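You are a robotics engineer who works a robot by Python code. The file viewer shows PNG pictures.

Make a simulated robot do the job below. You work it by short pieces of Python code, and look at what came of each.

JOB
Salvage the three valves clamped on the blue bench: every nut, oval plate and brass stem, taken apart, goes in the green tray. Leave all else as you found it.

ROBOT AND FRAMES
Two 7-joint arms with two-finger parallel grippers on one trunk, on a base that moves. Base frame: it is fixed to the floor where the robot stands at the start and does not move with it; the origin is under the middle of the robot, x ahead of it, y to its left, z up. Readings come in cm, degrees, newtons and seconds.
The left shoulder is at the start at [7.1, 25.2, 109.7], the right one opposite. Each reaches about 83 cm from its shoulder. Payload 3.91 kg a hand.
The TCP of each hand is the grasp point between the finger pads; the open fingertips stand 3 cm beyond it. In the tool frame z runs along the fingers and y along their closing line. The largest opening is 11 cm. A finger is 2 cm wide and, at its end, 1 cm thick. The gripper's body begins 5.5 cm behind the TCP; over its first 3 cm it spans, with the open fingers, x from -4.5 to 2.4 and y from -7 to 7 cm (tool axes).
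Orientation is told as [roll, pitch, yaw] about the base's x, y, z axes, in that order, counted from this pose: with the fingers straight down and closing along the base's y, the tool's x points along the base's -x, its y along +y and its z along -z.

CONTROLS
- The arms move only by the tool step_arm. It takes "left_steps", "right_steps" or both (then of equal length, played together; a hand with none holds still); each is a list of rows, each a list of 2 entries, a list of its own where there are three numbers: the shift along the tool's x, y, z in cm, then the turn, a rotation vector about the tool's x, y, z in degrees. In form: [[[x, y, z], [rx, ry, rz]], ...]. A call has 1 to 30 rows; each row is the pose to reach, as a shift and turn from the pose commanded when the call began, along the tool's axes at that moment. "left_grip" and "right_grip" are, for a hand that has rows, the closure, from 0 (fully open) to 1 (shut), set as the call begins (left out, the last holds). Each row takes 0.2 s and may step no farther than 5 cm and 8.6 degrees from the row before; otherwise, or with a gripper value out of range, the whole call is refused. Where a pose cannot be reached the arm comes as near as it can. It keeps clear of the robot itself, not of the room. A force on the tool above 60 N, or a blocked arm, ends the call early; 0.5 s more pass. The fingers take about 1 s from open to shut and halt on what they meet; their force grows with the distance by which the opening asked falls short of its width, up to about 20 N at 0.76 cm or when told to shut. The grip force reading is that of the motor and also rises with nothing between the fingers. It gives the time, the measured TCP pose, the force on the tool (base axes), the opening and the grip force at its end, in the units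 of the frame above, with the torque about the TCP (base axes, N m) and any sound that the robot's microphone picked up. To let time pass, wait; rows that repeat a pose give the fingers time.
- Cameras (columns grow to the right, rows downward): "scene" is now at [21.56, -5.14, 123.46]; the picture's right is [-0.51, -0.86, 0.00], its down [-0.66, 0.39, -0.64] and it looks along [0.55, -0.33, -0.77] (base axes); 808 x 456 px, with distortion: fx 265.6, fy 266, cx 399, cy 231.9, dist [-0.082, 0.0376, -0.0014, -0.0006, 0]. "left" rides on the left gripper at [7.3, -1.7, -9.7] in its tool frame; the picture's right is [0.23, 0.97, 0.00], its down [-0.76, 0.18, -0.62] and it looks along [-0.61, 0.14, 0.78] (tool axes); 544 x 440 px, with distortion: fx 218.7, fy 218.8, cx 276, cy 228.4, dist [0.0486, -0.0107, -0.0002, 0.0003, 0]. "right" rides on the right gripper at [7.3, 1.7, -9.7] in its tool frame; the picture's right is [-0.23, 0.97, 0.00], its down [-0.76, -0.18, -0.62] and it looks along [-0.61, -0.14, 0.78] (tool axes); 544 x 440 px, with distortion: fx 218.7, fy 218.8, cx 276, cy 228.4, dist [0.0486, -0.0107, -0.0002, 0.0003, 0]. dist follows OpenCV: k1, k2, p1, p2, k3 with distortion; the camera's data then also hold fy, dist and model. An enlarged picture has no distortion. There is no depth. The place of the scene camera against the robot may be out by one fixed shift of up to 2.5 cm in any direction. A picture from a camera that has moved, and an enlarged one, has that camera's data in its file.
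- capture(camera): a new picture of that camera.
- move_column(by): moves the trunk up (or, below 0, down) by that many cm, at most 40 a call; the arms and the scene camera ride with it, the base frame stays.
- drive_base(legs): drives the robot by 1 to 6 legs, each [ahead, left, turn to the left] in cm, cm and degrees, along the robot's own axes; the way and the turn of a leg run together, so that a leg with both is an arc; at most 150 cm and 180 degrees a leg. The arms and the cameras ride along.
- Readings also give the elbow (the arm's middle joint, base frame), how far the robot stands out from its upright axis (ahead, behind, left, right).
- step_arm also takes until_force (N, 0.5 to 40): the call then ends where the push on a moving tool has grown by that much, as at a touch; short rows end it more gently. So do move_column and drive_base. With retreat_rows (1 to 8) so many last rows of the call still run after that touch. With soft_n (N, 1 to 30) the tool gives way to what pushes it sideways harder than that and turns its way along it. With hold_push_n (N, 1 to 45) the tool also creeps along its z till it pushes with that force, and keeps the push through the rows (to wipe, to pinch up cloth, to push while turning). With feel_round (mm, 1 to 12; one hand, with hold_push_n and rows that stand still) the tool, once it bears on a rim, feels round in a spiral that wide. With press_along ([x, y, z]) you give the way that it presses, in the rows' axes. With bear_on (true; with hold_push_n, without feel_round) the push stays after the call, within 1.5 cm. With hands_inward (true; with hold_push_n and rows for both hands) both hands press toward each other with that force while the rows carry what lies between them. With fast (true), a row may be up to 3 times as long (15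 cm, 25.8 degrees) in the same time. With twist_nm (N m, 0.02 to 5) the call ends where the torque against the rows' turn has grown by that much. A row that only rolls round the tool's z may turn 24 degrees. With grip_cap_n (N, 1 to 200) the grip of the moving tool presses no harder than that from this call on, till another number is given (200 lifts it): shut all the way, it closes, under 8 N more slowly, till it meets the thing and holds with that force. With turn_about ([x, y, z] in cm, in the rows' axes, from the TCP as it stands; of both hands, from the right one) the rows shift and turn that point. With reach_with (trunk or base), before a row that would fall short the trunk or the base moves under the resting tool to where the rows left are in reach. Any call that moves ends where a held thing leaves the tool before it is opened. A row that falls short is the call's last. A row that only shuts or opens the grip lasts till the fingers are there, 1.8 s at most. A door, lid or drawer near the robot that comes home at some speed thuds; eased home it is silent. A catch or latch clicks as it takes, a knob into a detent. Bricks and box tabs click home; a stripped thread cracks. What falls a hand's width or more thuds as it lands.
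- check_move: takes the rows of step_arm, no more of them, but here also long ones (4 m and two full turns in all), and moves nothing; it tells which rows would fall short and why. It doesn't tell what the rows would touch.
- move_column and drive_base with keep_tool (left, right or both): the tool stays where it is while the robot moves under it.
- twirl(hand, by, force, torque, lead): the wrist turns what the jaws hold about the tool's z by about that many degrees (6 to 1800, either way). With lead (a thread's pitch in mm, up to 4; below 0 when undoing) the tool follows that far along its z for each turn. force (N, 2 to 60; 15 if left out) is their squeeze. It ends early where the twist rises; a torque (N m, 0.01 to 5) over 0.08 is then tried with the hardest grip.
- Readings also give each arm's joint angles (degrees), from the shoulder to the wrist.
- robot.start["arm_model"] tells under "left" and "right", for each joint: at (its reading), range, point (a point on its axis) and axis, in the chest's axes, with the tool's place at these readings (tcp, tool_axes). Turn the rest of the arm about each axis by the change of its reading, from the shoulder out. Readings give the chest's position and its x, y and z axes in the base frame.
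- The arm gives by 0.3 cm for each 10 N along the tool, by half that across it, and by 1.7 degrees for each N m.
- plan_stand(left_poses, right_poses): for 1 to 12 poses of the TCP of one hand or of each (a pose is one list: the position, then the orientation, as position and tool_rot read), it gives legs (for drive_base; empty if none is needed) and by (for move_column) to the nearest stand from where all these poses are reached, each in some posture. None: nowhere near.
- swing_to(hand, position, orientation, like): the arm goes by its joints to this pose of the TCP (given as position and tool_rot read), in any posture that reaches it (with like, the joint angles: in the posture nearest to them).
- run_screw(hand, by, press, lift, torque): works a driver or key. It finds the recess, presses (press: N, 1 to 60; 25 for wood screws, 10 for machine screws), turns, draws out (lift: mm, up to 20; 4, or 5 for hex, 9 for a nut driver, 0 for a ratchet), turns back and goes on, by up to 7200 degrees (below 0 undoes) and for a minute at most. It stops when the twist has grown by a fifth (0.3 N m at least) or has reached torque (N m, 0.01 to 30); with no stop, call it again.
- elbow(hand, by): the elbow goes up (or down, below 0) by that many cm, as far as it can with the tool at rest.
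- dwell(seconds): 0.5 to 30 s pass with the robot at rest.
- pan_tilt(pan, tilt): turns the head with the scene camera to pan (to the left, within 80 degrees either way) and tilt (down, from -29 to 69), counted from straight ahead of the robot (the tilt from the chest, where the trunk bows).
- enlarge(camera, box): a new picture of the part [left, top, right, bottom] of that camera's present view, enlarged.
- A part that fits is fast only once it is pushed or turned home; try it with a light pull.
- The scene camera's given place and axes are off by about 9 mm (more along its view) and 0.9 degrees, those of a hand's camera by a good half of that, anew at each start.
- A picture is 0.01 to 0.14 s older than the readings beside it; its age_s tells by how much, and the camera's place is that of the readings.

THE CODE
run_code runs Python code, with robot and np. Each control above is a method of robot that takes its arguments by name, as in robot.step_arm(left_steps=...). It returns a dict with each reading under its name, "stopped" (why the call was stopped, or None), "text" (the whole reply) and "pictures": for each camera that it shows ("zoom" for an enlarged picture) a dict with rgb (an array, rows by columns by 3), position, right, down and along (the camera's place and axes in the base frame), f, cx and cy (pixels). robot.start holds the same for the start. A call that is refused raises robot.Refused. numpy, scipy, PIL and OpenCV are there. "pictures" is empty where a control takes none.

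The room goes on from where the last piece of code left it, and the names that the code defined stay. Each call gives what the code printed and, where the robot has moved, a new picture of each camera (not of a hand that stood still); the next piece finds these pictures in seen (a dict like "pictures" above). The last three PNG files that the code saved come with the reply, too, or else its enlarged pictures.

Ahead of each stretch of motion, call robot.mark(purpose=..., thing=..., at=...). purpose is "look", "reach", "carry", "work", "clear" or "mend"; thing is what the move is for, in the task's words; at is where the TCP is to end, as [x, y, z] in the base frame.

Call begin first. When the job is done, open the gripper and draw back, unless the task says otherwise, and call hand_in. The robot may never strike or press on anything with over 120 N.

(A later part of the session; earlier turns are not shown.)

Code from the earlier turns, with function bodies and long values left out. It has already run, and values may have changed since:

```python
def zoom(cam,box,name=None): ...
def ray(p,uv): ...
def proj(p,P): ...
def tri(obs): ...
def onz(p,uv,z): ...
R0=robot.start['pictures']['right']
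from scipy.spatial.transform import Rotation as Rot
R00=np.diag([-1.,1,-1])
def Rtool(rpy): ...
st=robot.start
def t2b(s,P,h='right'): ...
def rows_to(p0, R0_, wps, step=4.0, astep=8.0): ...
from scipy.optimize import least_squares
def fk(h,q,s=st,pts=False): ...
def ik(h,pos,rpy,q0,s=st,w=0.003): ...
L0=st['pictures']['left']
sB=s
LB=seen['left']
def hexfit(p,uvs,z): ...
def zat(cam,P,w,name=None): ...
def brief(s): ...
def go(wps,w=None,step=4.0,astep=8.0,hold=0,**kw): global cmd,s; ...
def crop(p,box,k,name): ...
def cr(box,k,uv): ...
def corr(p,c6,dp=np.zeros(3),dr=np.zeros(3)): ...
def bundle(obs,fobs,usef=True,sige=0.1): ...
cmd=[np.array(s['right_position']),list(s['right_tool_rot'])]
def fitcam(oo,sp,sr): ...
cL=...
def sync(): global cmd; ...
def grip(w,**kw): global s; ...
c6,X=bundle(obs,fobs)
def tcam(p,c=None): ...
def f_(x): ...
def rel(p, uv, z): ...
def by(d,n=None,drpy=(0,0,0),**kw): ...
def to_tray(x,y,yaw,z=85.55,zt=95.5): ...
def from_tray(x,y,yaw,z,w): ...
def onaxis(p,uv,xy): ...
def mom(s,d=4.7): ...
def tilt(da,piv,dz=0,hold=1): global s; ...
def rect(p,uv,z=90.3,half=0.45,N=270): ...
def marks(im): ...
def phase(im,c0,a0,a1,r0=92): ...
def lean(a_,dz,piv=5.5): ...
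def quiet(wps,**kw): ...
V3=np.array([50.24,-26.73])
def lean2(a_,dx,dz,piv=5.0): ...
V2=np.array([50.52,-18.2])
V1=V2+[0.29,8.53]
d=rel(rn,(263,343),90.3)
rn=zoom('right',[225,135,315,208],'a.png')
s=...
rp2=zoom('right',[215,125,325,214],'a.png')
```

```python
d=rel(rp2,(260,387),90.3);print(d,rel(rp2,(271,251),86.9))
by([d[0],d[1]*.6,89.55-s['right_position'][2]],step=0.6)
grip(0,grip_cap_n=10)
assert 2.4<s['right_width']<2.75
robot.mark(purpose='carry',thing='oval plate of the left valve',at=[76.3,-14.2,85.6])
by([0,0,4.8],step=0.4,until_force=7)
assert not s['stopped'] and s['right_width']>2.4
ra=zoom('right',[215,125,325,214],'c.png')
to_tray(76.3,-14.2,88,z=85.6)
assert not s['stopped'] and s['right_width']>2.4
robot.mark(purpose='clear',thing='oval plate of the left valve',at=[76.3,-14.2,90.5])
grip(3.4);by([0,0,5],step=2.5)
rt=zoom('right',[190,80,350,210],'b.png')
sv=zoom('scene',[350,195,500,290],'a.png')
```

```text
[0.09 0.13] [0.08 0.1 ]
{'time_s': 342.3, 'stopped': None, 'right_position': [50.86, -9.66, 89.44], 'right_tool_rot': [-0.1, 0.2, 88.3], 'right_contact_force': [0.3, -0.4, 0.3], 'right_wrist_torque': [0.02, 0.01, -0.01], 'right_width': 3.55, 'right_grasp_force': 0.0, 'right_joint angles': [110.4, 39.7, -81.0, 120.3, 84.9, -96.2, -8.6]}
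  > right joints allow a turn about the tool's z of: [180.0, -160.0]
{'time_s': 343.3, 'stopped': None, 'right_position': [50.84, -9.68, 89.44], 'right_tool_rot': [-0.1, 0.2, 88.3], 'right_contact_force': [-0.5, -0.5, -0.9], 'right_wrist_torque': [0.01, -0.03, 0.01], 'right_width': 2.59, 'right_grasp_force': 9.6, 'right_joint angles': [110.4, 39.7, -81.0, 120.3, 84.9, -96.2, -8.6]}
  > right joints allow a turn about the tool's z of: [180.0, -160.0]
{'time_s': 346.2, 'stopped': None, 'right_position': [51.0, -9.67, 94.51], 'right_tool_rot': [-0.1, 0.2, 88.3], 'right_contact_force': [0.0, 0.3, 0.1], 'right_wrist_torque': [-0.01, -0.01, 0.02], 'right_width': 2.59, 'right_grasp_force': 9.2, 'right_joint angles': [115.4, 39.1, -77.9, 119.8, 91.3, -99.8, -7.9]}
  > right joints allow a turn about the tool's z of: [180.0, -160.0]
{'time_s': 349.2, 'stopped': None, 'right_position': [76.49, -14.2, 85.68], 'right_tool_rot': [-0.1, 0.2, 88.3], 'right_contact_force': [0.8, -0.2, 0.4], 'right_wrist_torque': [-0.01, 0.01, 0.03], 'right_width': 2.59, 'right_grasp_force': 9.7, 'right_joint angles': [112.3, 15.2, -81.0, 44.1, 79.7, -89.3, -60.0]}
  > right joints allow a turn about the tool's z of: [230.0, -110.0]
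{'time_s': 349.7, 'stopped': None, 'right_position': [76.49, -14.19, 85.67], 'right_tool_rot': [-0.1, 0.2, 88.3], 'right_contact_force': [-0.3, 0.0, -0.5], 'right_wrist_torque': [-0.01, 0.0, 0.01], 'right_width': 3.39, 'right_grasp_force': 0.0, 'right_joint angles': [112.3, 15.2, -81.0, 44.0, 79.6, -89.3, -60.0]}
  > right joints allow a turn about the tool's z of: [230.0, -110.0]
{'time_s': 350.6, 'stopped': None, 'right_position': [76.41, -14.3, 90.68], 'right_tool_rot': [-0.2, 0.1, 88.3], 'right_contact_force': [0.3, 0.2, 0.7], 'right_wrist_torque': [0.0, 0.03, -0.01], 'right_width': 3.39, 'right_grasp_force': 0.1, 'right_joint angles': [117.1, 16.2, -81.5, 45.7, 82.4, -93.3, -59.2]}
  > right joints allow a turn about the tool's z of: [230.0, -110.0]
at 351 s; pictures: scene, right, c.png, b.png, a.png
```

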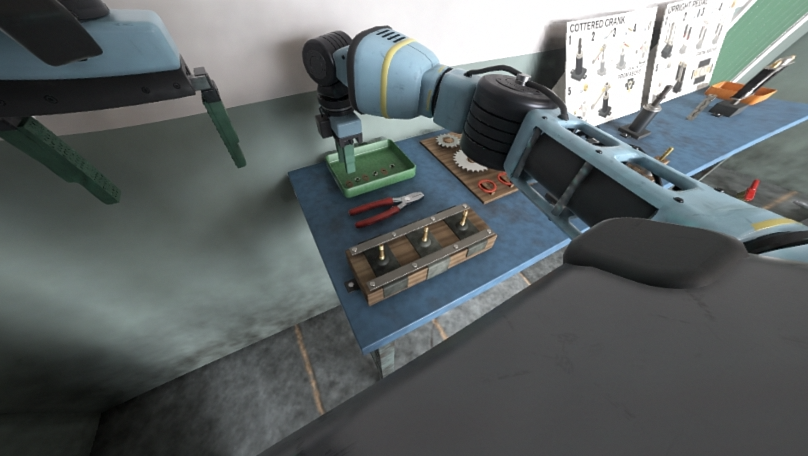

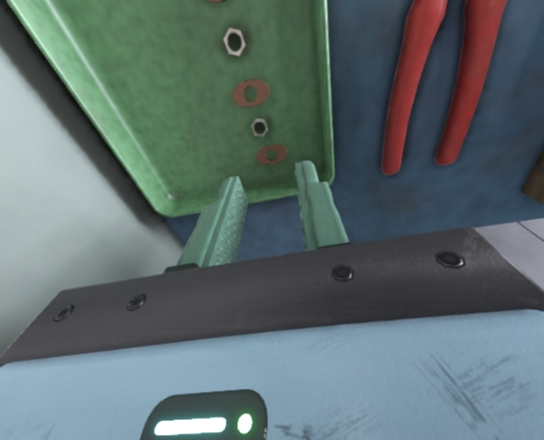

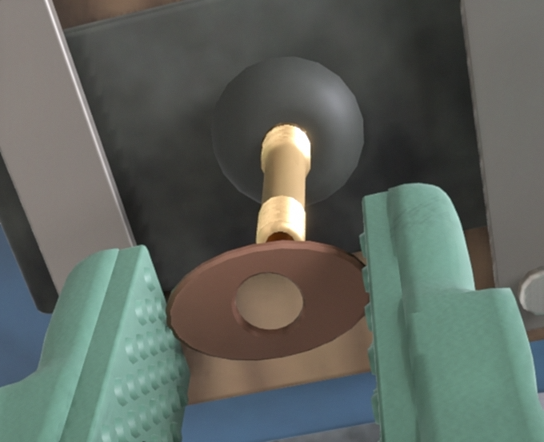

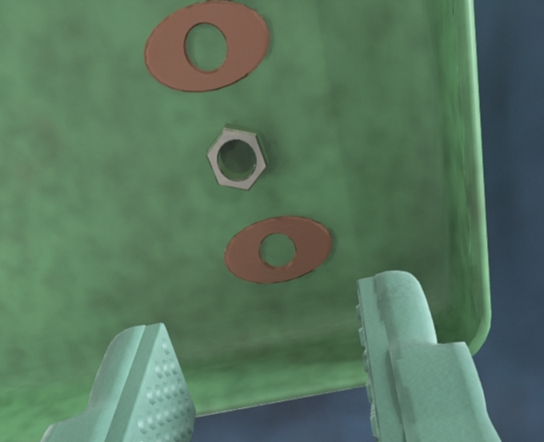

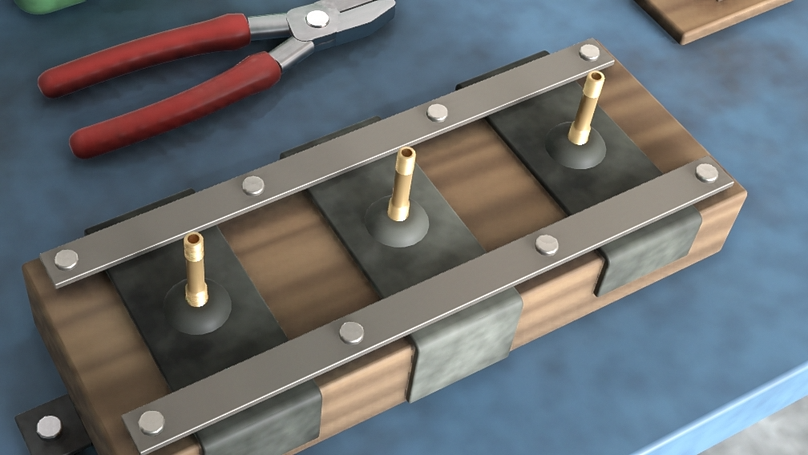

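```python
def ori(az,el,up=True):
    a_,e=np.radians([az,el]);z=np.array([np.cos(e)*np.cos(a_),np.cos(e)*np.sin(a_),-np.sin(e)])
    x=np.array([np.sin(e)*np.cos(a_),np.sin(e)*np.sin(a_),np.cos(e)])*(1 if up else -1)
    M=np.c_[x,np.cross(z,x),z];return Rot.from_matrix(M@R00.T).as_euler('xyz',degrees=True).round(3).tolist()
AZ=-80;fw=np.array([np.cos(np.radians(AZ)),np.sin(np.radians(AZ)),0])
oL=ori(AZ,30,True);oR=ori(AZ+180,60,False);print(oL,oR)
zL=Rtool(oL)[:,2];zR=Rtool(oR)[:,2]
def poses(V):
    TL=np.r_[V,87.65]+.1*fw;TR=np.r_[V,89.38]-.3*fw
    return TL-3*zL,TR-3*zR
V1=np.array([50.83,-9.7])
for V in (V1,V2,V3):
    pl,pr=poses(V);print(pl,pr)
    q,e=ik('left',pl,oL,np.array([100,30,-60,100,-60,40,0.]),s=s);print(q.round(0),e,fk('left',q,s,True)[2][[3,5]])
    q,e=ik('right',pr,oR,np.array(s['right_joint angles']),s=s);print(q.round(0),e,fk('right',q,s,True)[2][[3,5]])
pl,pr=poses(V1)
cmdL=[np.array(s['left_position']),list(s['left_tool_rot'])]
def both_rows(wl,wr,step=3.5,astep=8):
    a_=rows_to(cmdL[0],Rtool(cmdL[1]),wl,step,astep);b_=rows_to(cmd[0],Rtool(cmd[1]),wr,step,astep)
    n=max(len(a_),len(b_));return a_+[a_[-1]]*(n-len(a_)),b_+[b_[-1]]*(n-len(b_))
a_,b_=both_rows([(pl-5*zL+[0,0,1],oL),(pl-2*zL,oL),(pl-1*zL,oL),(pl,oL)],[([72,-14,96],[0,0,90]),(pr-5*zR,oR),(pr,oR)])
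print(len(a_));print(robot.check_move(left_steps=a_,right_steps=b_)['text'])
print(s['left_position'],s['left_tool_rot'],s['left_joint angles'])
fl1=zoom('left',[165,155,225,204],'a.png');fl2=zoom('left',[345,195,405,244],'b.png');sL0=s
```

```text
[0.0, 60.0, 100.0] [0.0, -30.0, 100.0]
[50.4  -7.24 89.15] [ 51.04 -10.88  91.98]
[  86.   20.  -74.  114. -126.   45.    8.] 0.0034798497239976103 [[42.66 38.74 92.11]
 [47.54  8.97 98.64]]
[104.  55. -73. 120. 103. -74. -39.] 0.0026276475890117086 [[ 36.11 -45.98 104.58]
 [ 52.69 -20.23 108.43]]
[ 50.09 -15.74  89.15] [ 50.73 -19.38  91.98]
[  88.    6.  -77.  102. -131.   45.   12.] 0.003631777202946521 [[44.1  30.52 92.33]
 [47.23  0.47 98.64]]
[106.  68. -76. 119. 110. -75. -53.] 0.002669142645278992 [[ 30.14 -50.07 106.64]
 [ 52.38 -28.73 108.43]]
[ 49.81 -24.27  89.15] [ 50.45 -27.91  91.98]
[  91.   -8.  -80.   87. -132.   42.   14.] 0.003735113411275215 [[44.14 22.37 94.3 ]
 [46.95 -8.06 98.64]]
[109.  78. -79. 113. 115. -79. -68.] 0.002697630371958369 [[ 25.07 -52.17 108.14]
 [ 52.1  -37.26 108.44]]
19
every row is in reach
[58.24, 10.0, 109.29] [0.1, 0.1, 0.1] [135.7, 17.0, -78.6, 86.0, -75.6, 106.5, -107.4]
at 351 s; pictures: scene, a.png, b.png
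```

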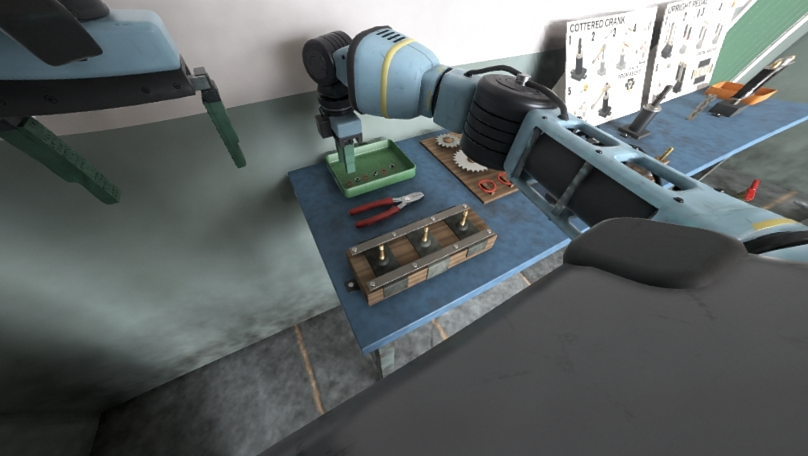

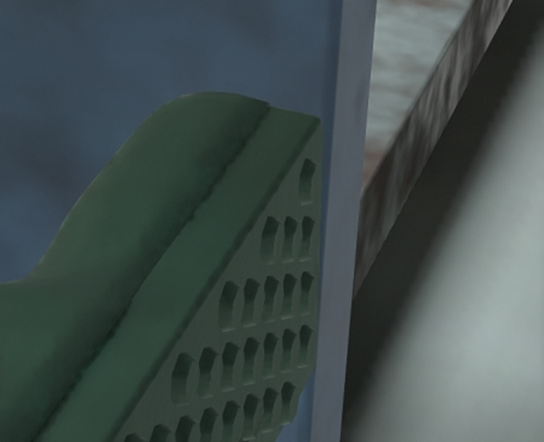

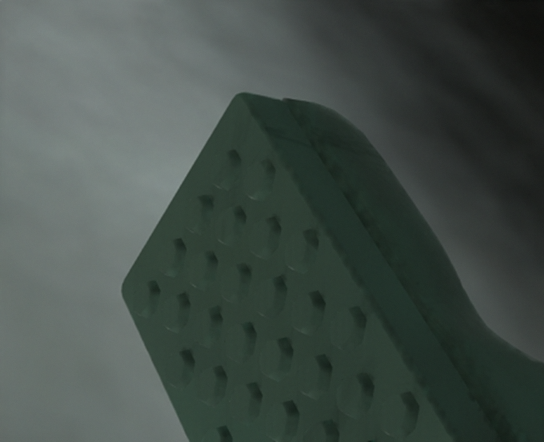

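```python
from scipy.spatial.transform import Slerp
def resample(rows,n):
    A=np.array([[[0,0,0],[0,0,0]]]+rows,float);t=np.linspace(0,1,len(A));u=np.linspace(0,1,n+1)[1:]
    P=np.stack([np.interp(u,t,A[:,0,k]) for k in range(3)],1);Rr=np.degrees(Slerp(t,Rot.from_rotvec(np.radians(A[:,1])))(u).as_rotvec())
    return [[p.tolist(),r.tolist()] for p,r in zip(P,Rr)]
def brief2(s):
    print('t',s['time_s'],s['stopped'])
    for h in ('left','right'): print(' ',h,*[s[h+'_'+k] for k in ('position','tool_rot','contact_force','wrist_torque','width','grasp_force','joint angles')])
    for l in s['text'].split('\n'):
        if not l.startswith(('left_','right_','left joints','right joints','time_s','trunk travel','robot x','stands out','chest','head pan')): print('  >',l)
def go2(wl,wr,wL=None,wR=None,step=3.5,astep=8,hold=0,**kw):
    global s,cmd,cmdL
    a_=rows_to(cmdL[0],Rtool(cmdL[1]),wl,step,astep) if wl else None;b_=rows_to(cmd[0],Rtool(cmd[1]),wr,step,astep) if wr else None
    n=max(len(x) for x in (a_,b_) if x)
    for h,r_,w in (('left',a_,wL),('right',b_,wR)):
        if r_:
            r_=resample(r_,n);kw[h+'_steps']=r_+[r_[-1]]*hold
            if w is not None: kw[h+'_grip']=float(np.clip(1-w/11,0,1))
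    s=robot.step_arm(**kw)
    if wl: cmdL=[np.array(s['left_position']),list(s['left_tool_rot'])] if s['stopped'] else [np.array(wl[-1][0],float),list(wl[-1][1])]
    if wr: cmd=[np.array(s['right_position']),list(s['right_tool_rot'])] if s['stopped'] else [np.array(wr[-1][0],float),list(wr[-1][1])]
    brief2(s)
sync()
robot.mark(purpose='reach',thing='brass stem of the left valve',at=pr.tolist())
go2([(pl-7*zL+[0,0,1.5],oL),(pl-3.2*zL,oL),(pl-2.2*zL,oL)],[([73,-14,95.5],[0,-3,90]),([60,-14,98],[0,-20,96]),(pr-6*zR,oR),(pr-4*zR,oR),(pr-3*zR,oR)],wL=2.6,wR=2.6,grip_cap_n=200)
la=zoom('left',[225,125,335,214],'a.png')
ra=zoom('right',[215,125,325,214],'b.png')
sa_=zoom('scene',[340,220,430,280],'c.png')
```

```text
t 354.8 stopped in row 15 (left hand): the arm was blocked (forearm on something outside); the commanded pose is now the measured one
  left [49.96, -1.66, 95.69] [-8.3, 54.7, 83.2] [-0.3, -0.7, -0.5] [0.02, -0.01, 0.0] 2.56 0.1 [109.4, 30.4, -83.6, 119.3, -99.3, 40.1, -3.8]
  right [53.93, -13.79, 97.4] [0.6, -27.1, 98.3] [-0.7, 0.8, -0.1] [0.02, -0.02, -0.02] 2.59 0.0 [106.7, 53.7, -64.2, 113.1, 106.1, -86.1, -39.1]
  > the left forearm leant on something, up to 57 N
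  > hardest press of base, trunk or arm so far: 47 N
  > stops so far: 1
  > stopped in row 15 (left hand): the arm was blocked (forearm on something outside); the commanded pose is now the measured one
at 355 s; hardest press of base, trunk or arm so far: 47 N; pictures: scene, right, left, a.png, b.png, c.png
```

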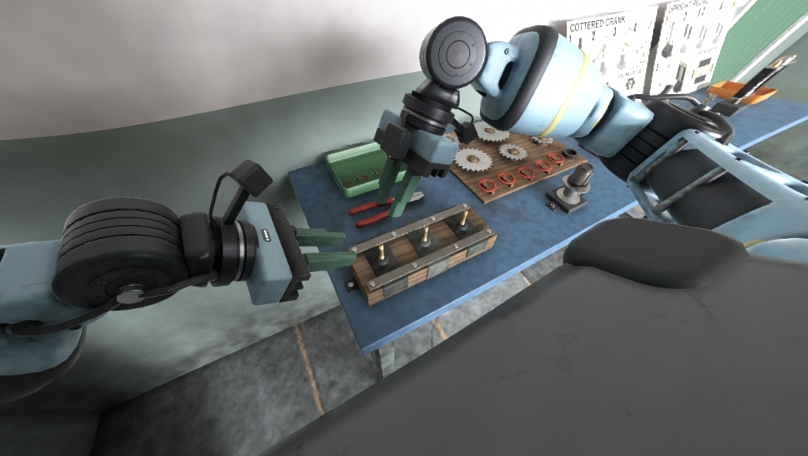

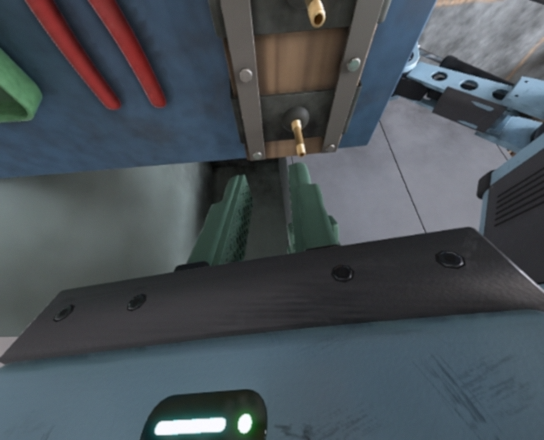

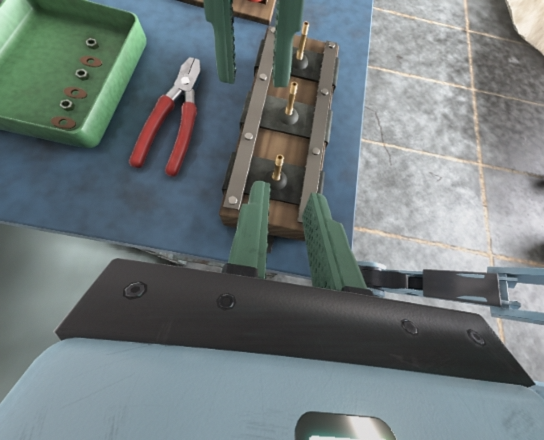

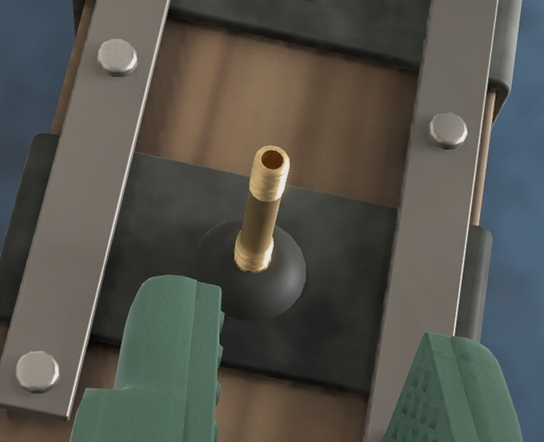

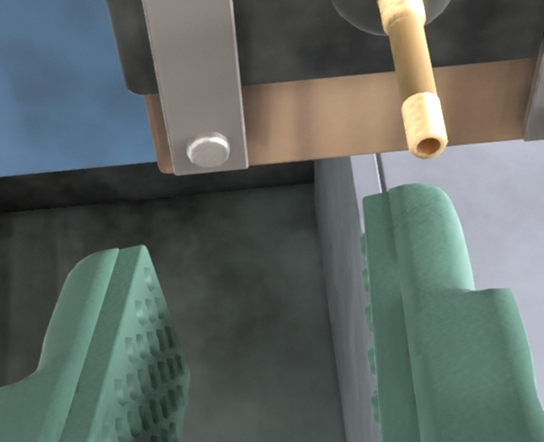

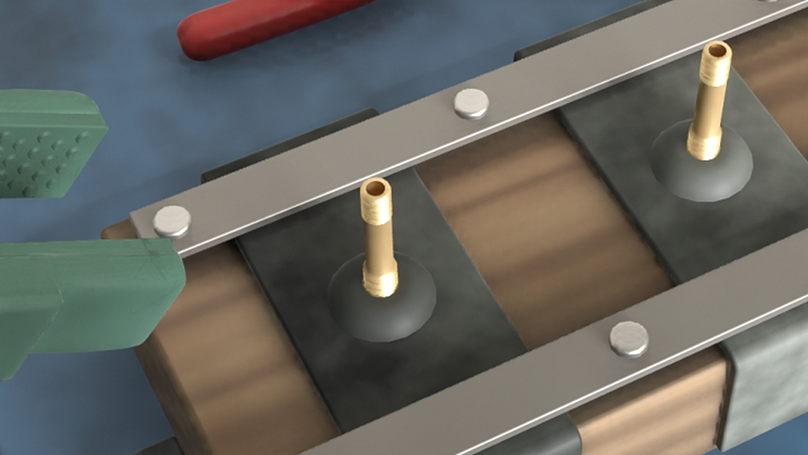

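```python
print(s['left_elbow'],s['stands out'],s['robot x, y, heading'])
Rn=corr(seen['right'],c6)
print('cab foot',onz(corr(L0,cL*0),(380,91),0),onz(corr(R0,c6),(502,32),0))
print('cab edge ray',[onz(Rn,(287,158),z_) for z_ in (0,20,40)])
for V in (V1,V2,V3):
  for back in (0,2.2,5):
    pl,pr=poses(V)
    q,e=ik('left',pl-back*zL,oL,np.array(s['left_joint angles']),s=s);print(back,q.round(0),fk('left',q,s,True)[2][[3,5]].ravel())
za=zoom('right',[260,90,480,268],'a.png')
```

```text
[44.98, 44.72, 104.08] [52.5, 30.4, 45.8, 58.0] [8.09, 4.84, 0.0]
cab foot [46.39 52.66  0.  ] [46.12 52.5   0.  ]
cab edge ray [array([42.33, 92.54,  0.  ]), array([44.44, 70.  , 20.  ]), array([46.55, 47.46, 40.  ])]
0 [  93.   21.  -81.  114. -126.   39.   14.] [44.1  39.46 95.29 47.54  8.97 98.64]
2.2 [  94.   25.  -81.  117. -124.   40.   14.] [43.85 41.32 96.18 47.21 10.85 99.74]
5 [  96.   29.  -80.  121. -121.   40.   14.] [ 43.39  43.69  97.46  46.79  13.24 101.14]
0 [  93.    7.  -82.  102. -131.   41.   17.] [45.27 31.02 94.7  47.23  0.47 98.64]
2.2 [  94.   10.  -81.  106. -130.   42.   18.] [45.4  32.84 95.21 46.9   2.35 99.74]
5 [  95.   14.  -80.  111. -128.   44.   19.] [ 45.48  35.15  96.01  46.48   4.74 101.14]
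0 [  95.   -8.  -84.   86. -131.   39.   18.] [44.88 22.61 95.87 46.95 -8.06 98.64]
2.2 [  95.   -5.  -83.   92. -132.   41.   19.] [45.35 24.43 96.01 46.62 -6.18 99.74]
5 [  96.   -1.  -82.   98. -131.   43.   21.] [ 45.85  26.7   96.37  46.2   -3.79 101.14]
at 355 s; hardest press of base, trunk or arm so far: 47 N; pictures: a.png
```

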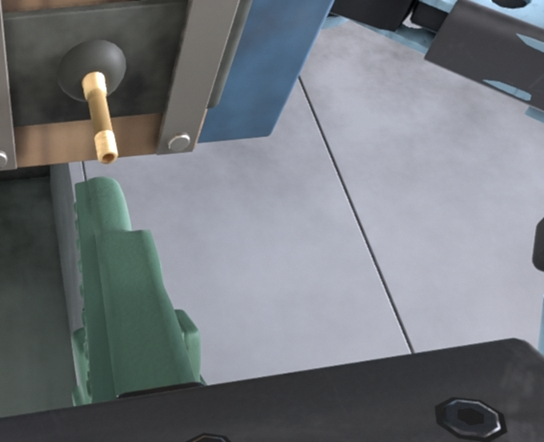

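```python
def elbow_path(h,wps,c):
    q=np.array(s[h+'_joint angles']);R_=Rtool(c[1]);out=[]
    for sh,rv in rows_to(c[0],R_,wps,2,5):
        M=R_@Rot.from_rotvec(np.radians(rv)).as_matrix()
        q,e=ik(h,c[0]+R_@sh,Rot.from_matrix(M@R00.T).as_euler('xyz',degrees=True),q,s=s);out.append(fk(h,q,s,True)[2][3])
    return np.array(out)
pl,pr=poses(V1)
wl=[(pl-2.6*zL+[0,0,1.5],oL),(pl-2.0*zL,oL)]
E=elbow_path('left',wl,cmdL);print(E)
assert E[:,1].max()<44.8
robot.mark(purpose='reach',thing='brass stem of the left valve',at=pr.tolist())
go2(wl,[(pr-4*zR,oR),(pr-2.6*zR,oR)],step=1.6,astep=4)
print(s['left_elbow'],s['stands out']);sL1=s
la=zoom('left',[225,125,335,214],'a.png')
ra=zoom('right',[215,105,325,204],'b.png')
sa_=zoom('scene',[340,220,420,275],'c.png')
```

```text
[[ 45.06  43.64 102.44]
 [ 44.9   42.75 100.41]
 [ 44.52  41.76  98.14]
 [ 44.27  41.29  97.07]]
t 356.6 None
  left [50.13, -5.54, 90.03] [-0.3, 60.0, 99.7] [0.0, -0.8, 0.5] [-0.01, -0.02, -0.01] 2.56 0.0 [96.9, 24.5, -83.5, 116.8, -124.8, 37.5, 16.3]
  right [51.27, -12.09, 94.28] [-0.3, -29.9, 100.4] [0.9, 0.0, -0.5] [0.02, 0.02, -0.03] 2.59 0.2 [101.2, 55.5, -64.6, 119.3, 103.6, -79.9, -38.8]
  > hardest press of base, trunk or arm so far: 47 N
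  > stops so far: 1
[44.28, 41.33, 97.47] [50.1, 30.4, 42.4, 58.5]
at 357 s; hardest press of base, trunk or arm so far: 47 N; pictures: scene, right, left, a.png, b.png, c.png
```

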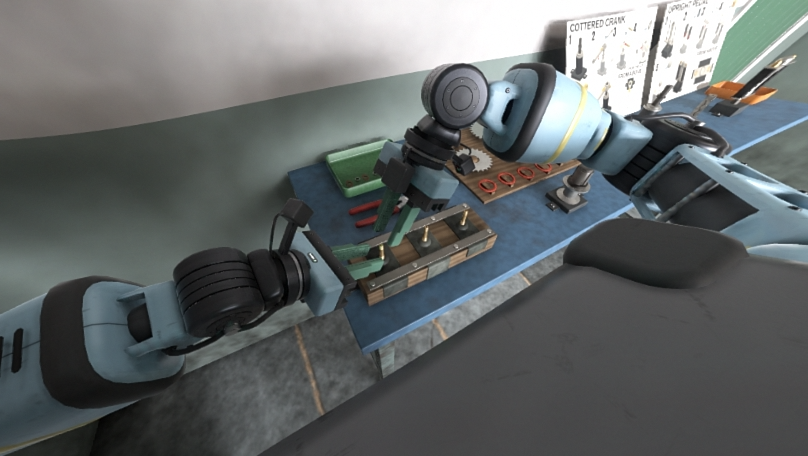

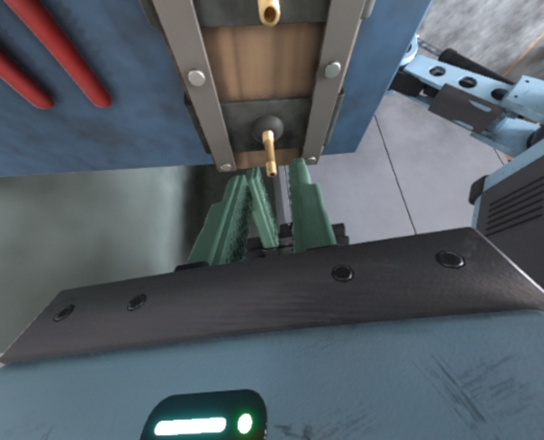

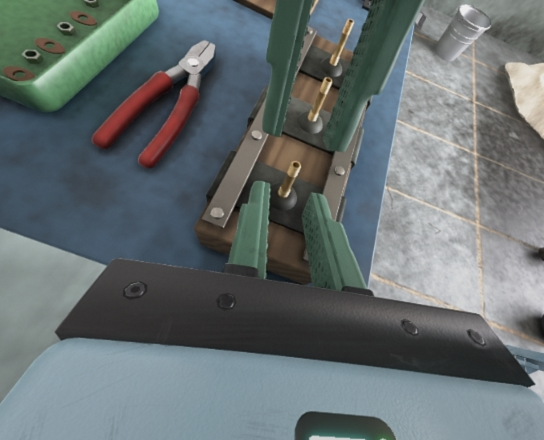

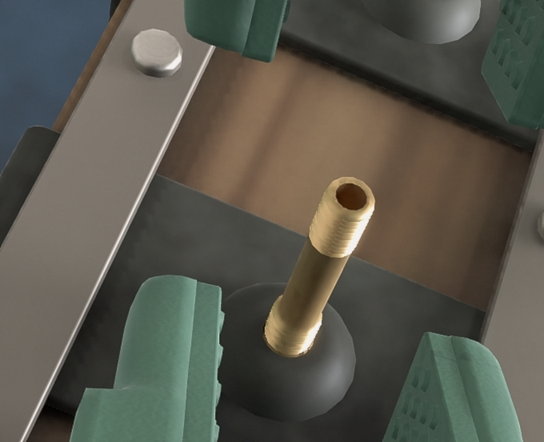

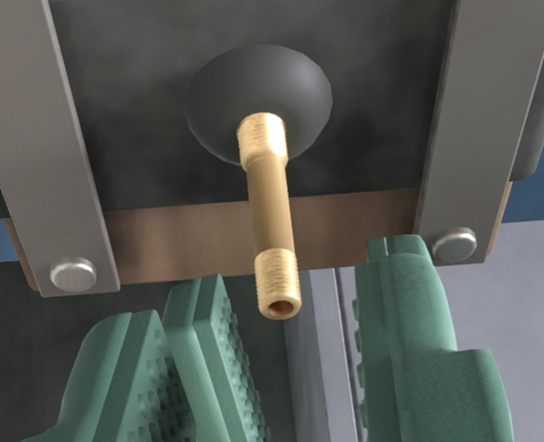

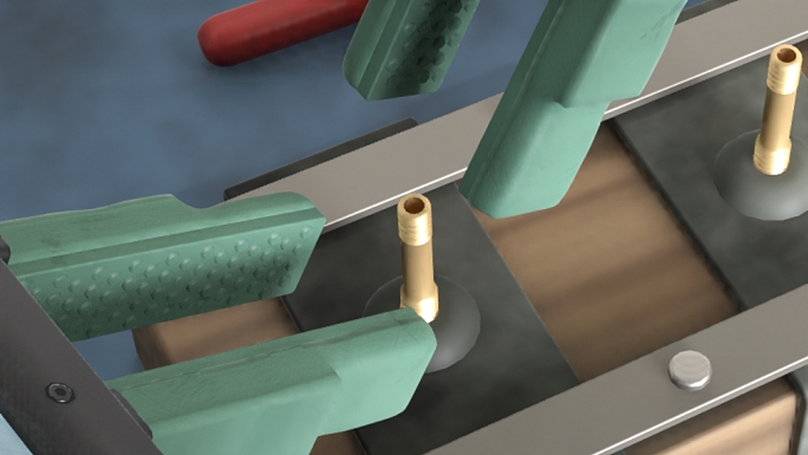

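```python
prsL=[(st,L0),(sB,LB),(sL0,fl1),(sL1,la)]
CtL=np.mean([(p['position']-np.array(s_['left_position']))@Rtool(s_['left_tool_rot']) for s_,p in prsL],0)
MtL=Rot.from_matrix([Rtool(s_['left_tool_rot']).T@np.array([p['right'],p['down'],p['along']]).T for s_,p in prsL]).mean().as_matrix()
def tcamL(p,c=None):
    q=dict(p);q['position']=CtL;q['right'],q['down'],q['along']=MtL.T;return corr(q,cTL if c is None else c)
fL=[(11,fl1,(1,-1),(322,118)),(11,fl1,(-1,-1),(316,368)),(11,fl2,(1,1),(240,91)),(11,fl2,(-1,1),(120,290)),(2.56,la,(1,-1),(221,287)),(2.56,la,(1,1),(427,331))]
def f_(x):
    r=[]
    for w,p,(sx,sy),uv in fL: r+=list((proj(tcamL(p,x[:6]),[sx*.96,sy*(w/2+.07),3])-uv)/(0.4*p['f']/218.7))
    return np.r_[r,x[3:6]/.5,x[:3]/.5]
o=least_squares(f_,np.zeros(6));cTL=o.x;print(o.x,2*o.cost,CtL)
def wcam(p,h):
    q=tcamL(p) if h=='left' else tcam(p);Rt=Rtool(s[h+'_tool_rot'])
    q['position']=Rt@q['position']+s[h+'_position']
    for k in ('right','down','along'): q[k]=Rt@q[k]
    return q
print('L',onz(wcam(la,'left'),(351,196),90.3),onz(wcam(la,'left'),(289,339),86.65))
print('R',onz(wcam(ra,'right'),(280,308),90.3),onz(wcam(ra,'right'),(261,128),86.65))
print('tri',tri([(wcam(la,'left'),(351,196)),(wcam(ra,'right'),(280,308))]))
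print('left tip seen by right',proj(wcam(ra,'right'),t2b(s,[[-.96,-1.35,3],[.96,-1.35,3],[-.96,1.35,3]],'left')))
print('right tip seen by left',proj(wcam(la,'left'),t2b(s,[[-.96,-1.35,3],[-.96,1.35,3],[.96,1.35,3]],'right')))
```

```text
[-0.62 -0.2   0.12  0.11  0.16 -0.2 ] 5.135810803901029 [ 7.29 -1.8  -9.73]
L [50.87 -9.64 90.3 ] [50.82 -9.69 86.65]
R [50.8  -9.64 90.3 ] [50.79 -9.57 86.65]
tri (array([50.84, -9.64, 90.3 ]), [0.033, 0.033])
left tip seen by right [[216.83 267.27]
 [208.32 313.92]
 [361.01 236.15]]
right tip seen by left [[282.61  51.05]
 [518.37 109.39]
 [488.51  57.66]]
at 357 s; hardest press of base, trunk or arm so far: 47 N; pictures: none, as the robot has not moved
```

```python
V1=np.array([50.84,-9.64]);pl,pr=poses(V1)
def syncpos():
    cmd[0]=np.array(s['right_position']);cmdL[0]=np.array(s['left_position'])
syncpos()
go2([(pl,oL)],[(pr,oR)],wL=1.6,wR=1.6,step=0.55,until_force=6)
print(pl,pr)
if not s['stopped']:
    go2([(pl,oL)],[(pr,oR)],wL=0,wR=0)
la=zoom('left',[235,135,335,224],'a.png')
ra=zoom('right',[215,115,325,214],'b.png')
sa_=zoom('scene',[350,228,410,272],'c.png')
```

```text
t 358.0 None
  left [50.48, -7.0, 89.25] [-0.2, 59.9, 99.9] [0.3, 0.1, 0.3] [-0.01, 0.02, 0.0] 1.55 0.0 [96.8, 21.9, -84.6, 114.0, -126.1, 36.8, 16.9]
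  right [51.07, -10.86, 91.92] [-0.3, -29.8, 100.2] [0.4, 0.0, 0.8] [0.02, 0.03, -0.01] 1.6 0.1 [98.9, 54.1, -66.1, 120.0, 100.3, -77.6, -37.8]
  > hardest press of base, trunk or arm so far: 47 N
  > stops so far: 1
[50.41 -7.18 89.15] [ 51.05 -10.82  91.98]
t 358.8 None
  left [50.43, -7.06, 89.29] [-0.2, 60.0, 99.7] [-1.5, -1.1, -0.8] [0.03, -0.07, -0.04] 0.49 20.5 [96.8, 21.8, -84.5, 114.0, -126.2, 36.8, 17.0]
  right [51.1, -10.85, 91.95] [-0.3, -29.9, 100.2] [1.6, 0.8, 0.4] [0.0, 0.0, -0.01] 0.47 19.9 [98.9, 54.1, -66.0, 120.0, 100.3, -77.6, -37.8]
  > hardest press of base, trunk or arm so far: 47 N
  > stops so far: 1
at 359 s; hardest press of base, trunk or arm so far: 47 N; pictures: scene, right, left, a.png, b.png, c.png
```

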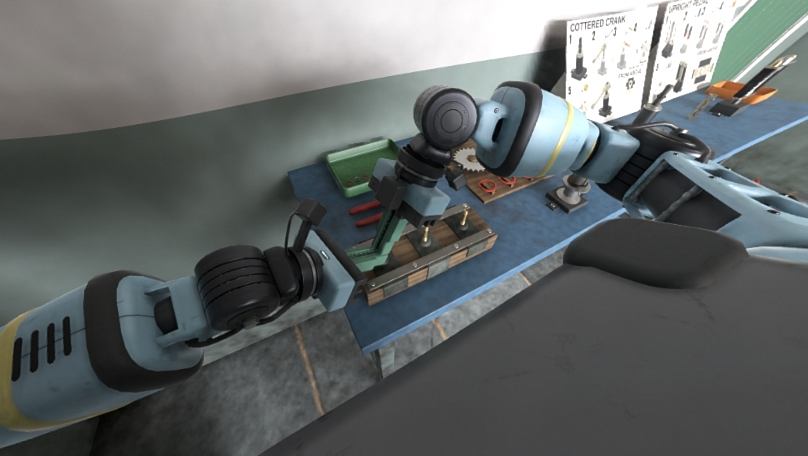

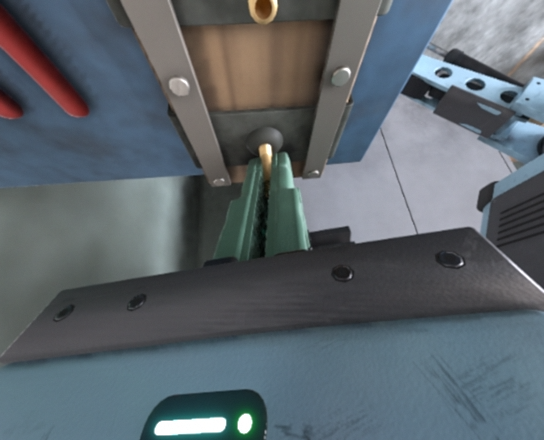

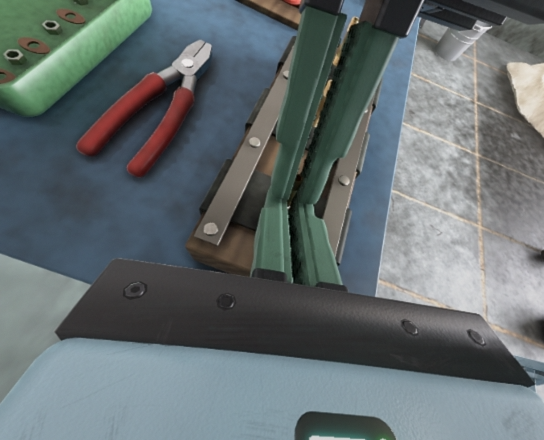

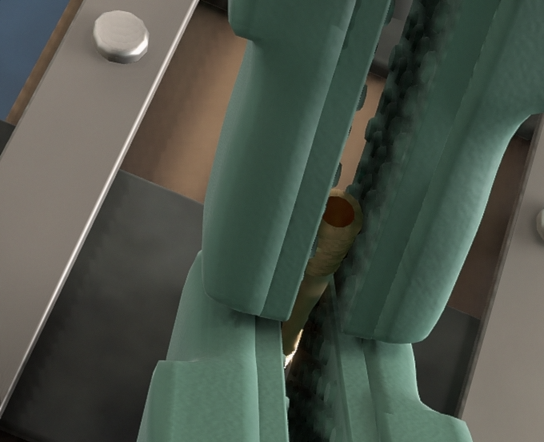

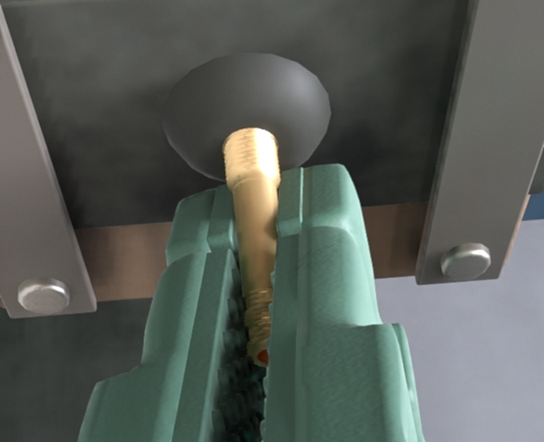

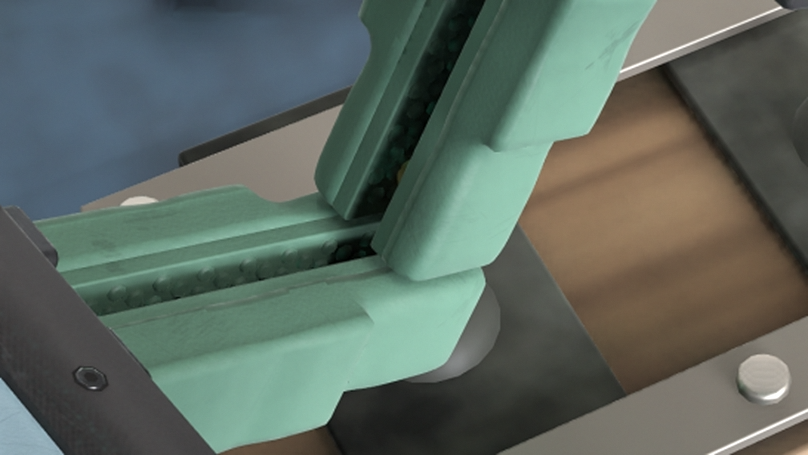

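```python
def up2(dl,dr,**kw): go2([(cmdL[0]+[0,0,dl],cmdL[1])],[(cmd[0]+[0,0,dr],cmd[1])],**kw)
robot.mark(purpose='work',thing='brass stem of the left valve',at=(pr+[0,0,2.5]).tolist())
up2(0.62,0.72,step=0.12,hold=2)
la=zoom('left',[235,135,335,224],'a.png')
ra=zoom('right',[215,105,325,204],'b.png')
sa_=zoom('scene',[350,228,410,272],'c.png')
```

```text
t 360.4 None
  left [50.49, -7.08, 89.35] [0.4, 59.0, 100.2] [-3.0, 1.0, -13.0] [0.36, 0.08, -0.09] 0.49 20.0 [97.4, 21.5, -84.5, 114.2, -125.4, 38.0, 17.2]
  right [50.91, -10.88, 92.2] [-0.2, -29.6, 100.4] [-0.6, -0.8, -11.5] [-0.18, -0.01, 0.03] 0.47 20.5 [99.5, 53.8, -65.8, 120.2, 100.5, -78.3, -37.1]
  > hardest press of base, trunk or arm so far: 47 N
  > stops so far: 1
at 360 s; hardest press of base, trunk or arm so far: 47 N; pictures: scene, right, a.png, b.png, c.png
```

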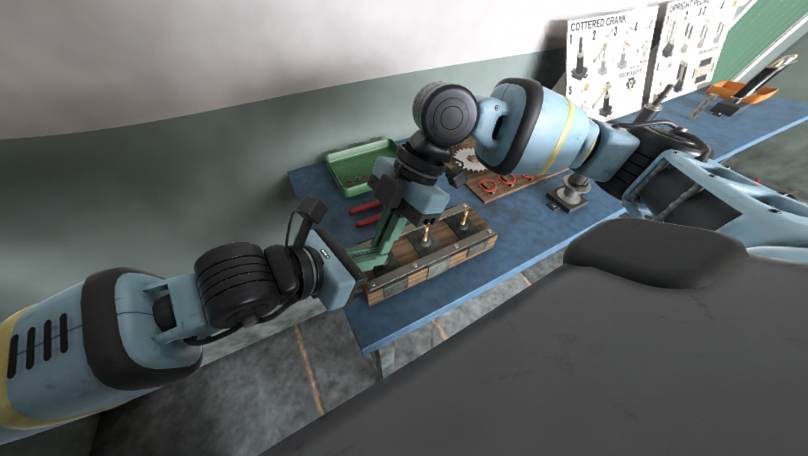

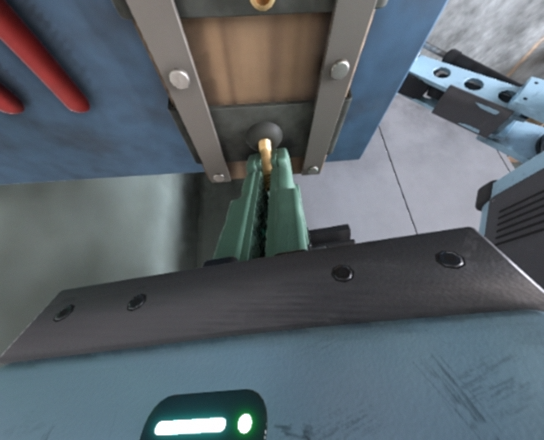

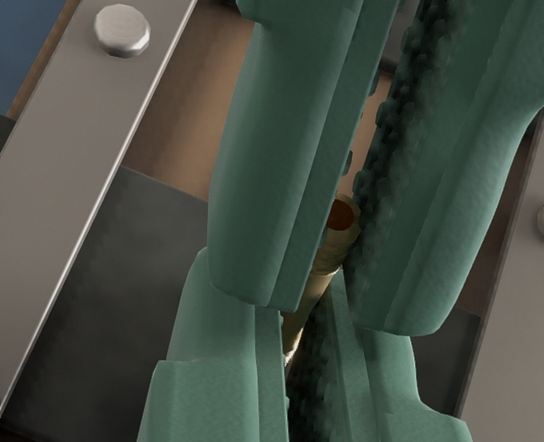

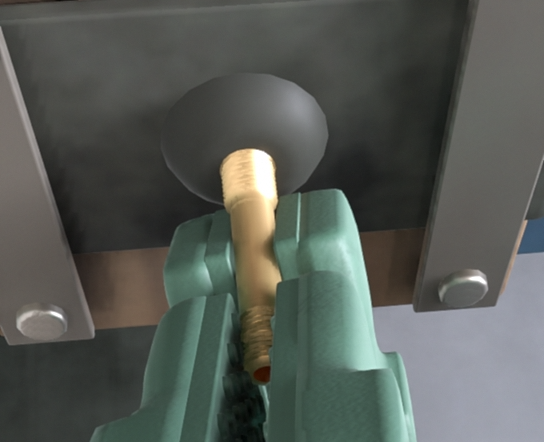

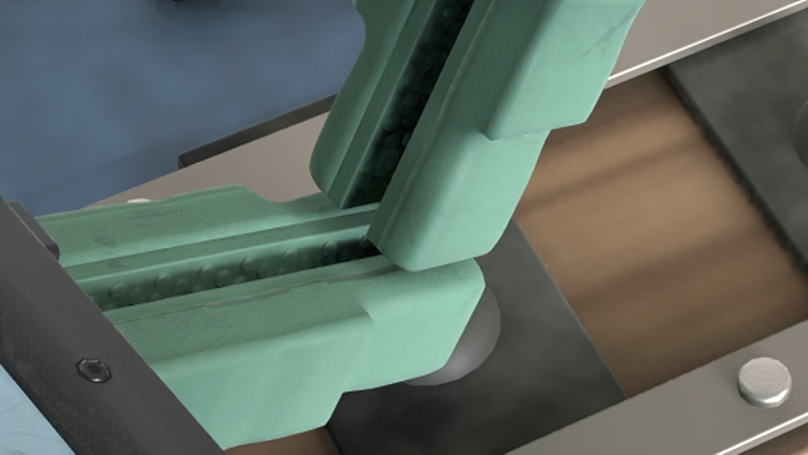

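```python
up2(0.28,0.16,step=0.07,hold=2)
la=zoom('left',[235,135,335,224],'a.png')
ra=zoom('right',[215,105,325,204],'b.png')
sa_=zoom('scene',[350,228,410,272],'c.png')
```

```text
t 361.9 None
  left [50.47, -7.13, 89.28] [0.4, 58.5, 100.5] [-1.2, 1.0, -19.6] [0.49, 0.13, -0.06] 0.49 20.0 [97.7, 21.4, -84.5, 114.1, -124.9, 38.6, 17.3]
  right [51.09, -10.76, 92.47] [0.1, -29.5, 100.3] [-2.8, -1.1, -12.0] [-0.15, 0.05, 0.09] 0.47 19.7 [99.6, 53.7, -65.7, 120.0, 100.8, -78.5, -37.1]
  > hardest press of base, trunk or arm so far: 47 N
  > stops so far: 1
at 362 s; hardest press of base, trunk or arm so far: 47 N; pictures: scene, a.png, b.png, c.png
```

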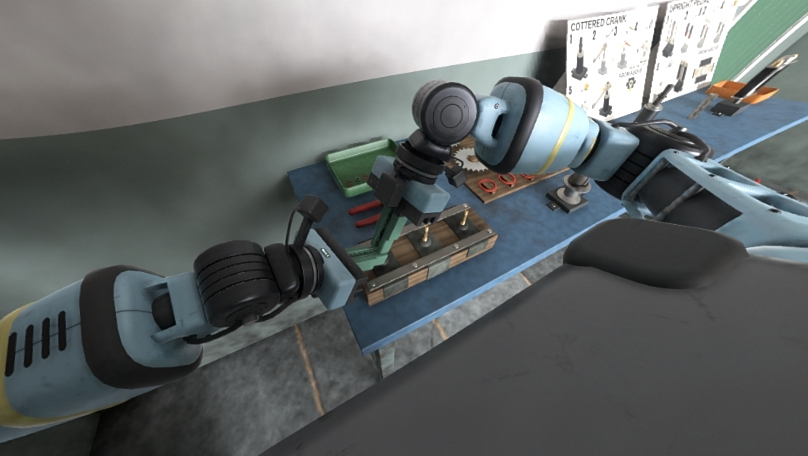

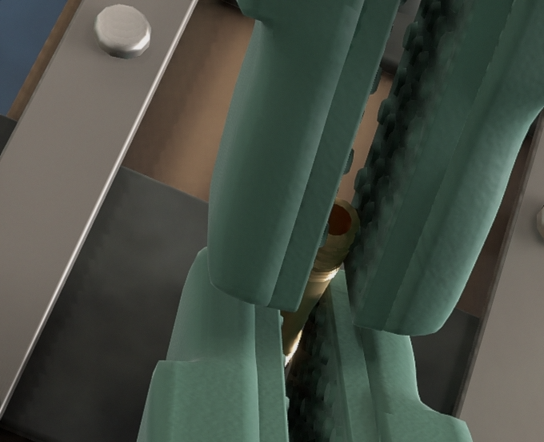

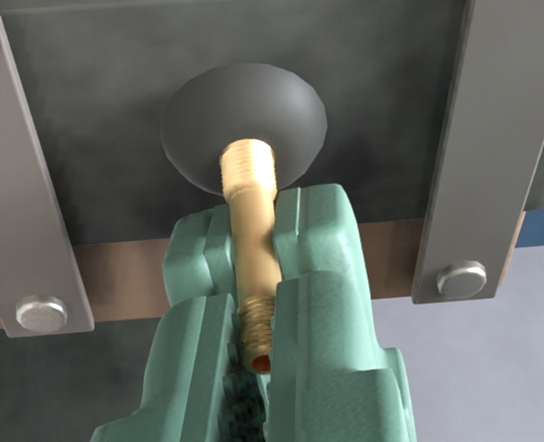

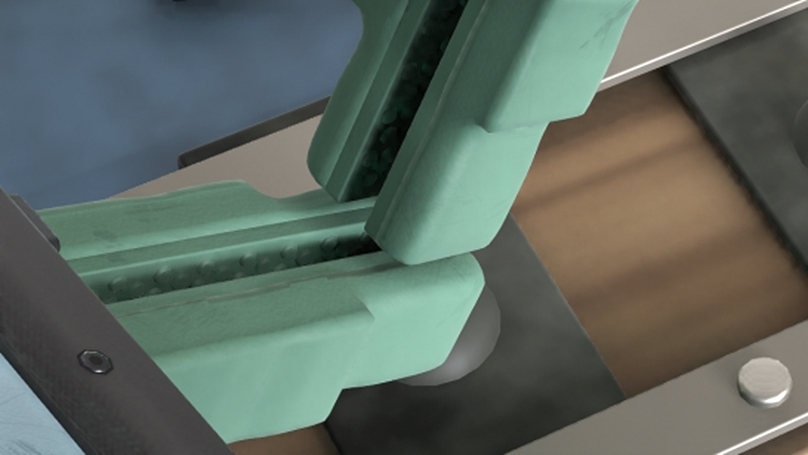

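```python
for i in range(4):
    F0=s['left_contact_force'][2]
    up2(0.25,0.06,step=0.09,hold=2)
    if s['left_contact_force'][2]>F0-2.5 or s['stopped']: break
la=zoom('left',[235,135,335,224],'a.png')
ra=zoom('right',[215,105,325,204],'b.png')
sa_=zoom('scene',[350,228,410,272],'c.png')
```

```text
t 363.0 None
  left [50.37, -7.22, 89.96] [0.3, 58.7, 100.3] [-2.4, 1.8, -20.1] [0.53, 0.15, -0.03] 0.49 19.8 [97.9, 21.4, -84.2, 114.3, -124.8, 38.7, 17.4]
  right [51.09, -10.79, 92.5] [0.0, -29.6, 100.3] [-1.4, 1.2, -12.1] [-0.1, 0.03, 0.05] 0.47 20.1 [99.6, 53.8, -65.6, 120.1, 100.9, -78.4, -37.2]
  > hardest press of base, trunk or arm so far: 47 N
  > stops so far: 1
at 363 s; hardest press of base, trunk or arm so far: 47 N; pictures: scene, left, a.png, b.png, c.png
```

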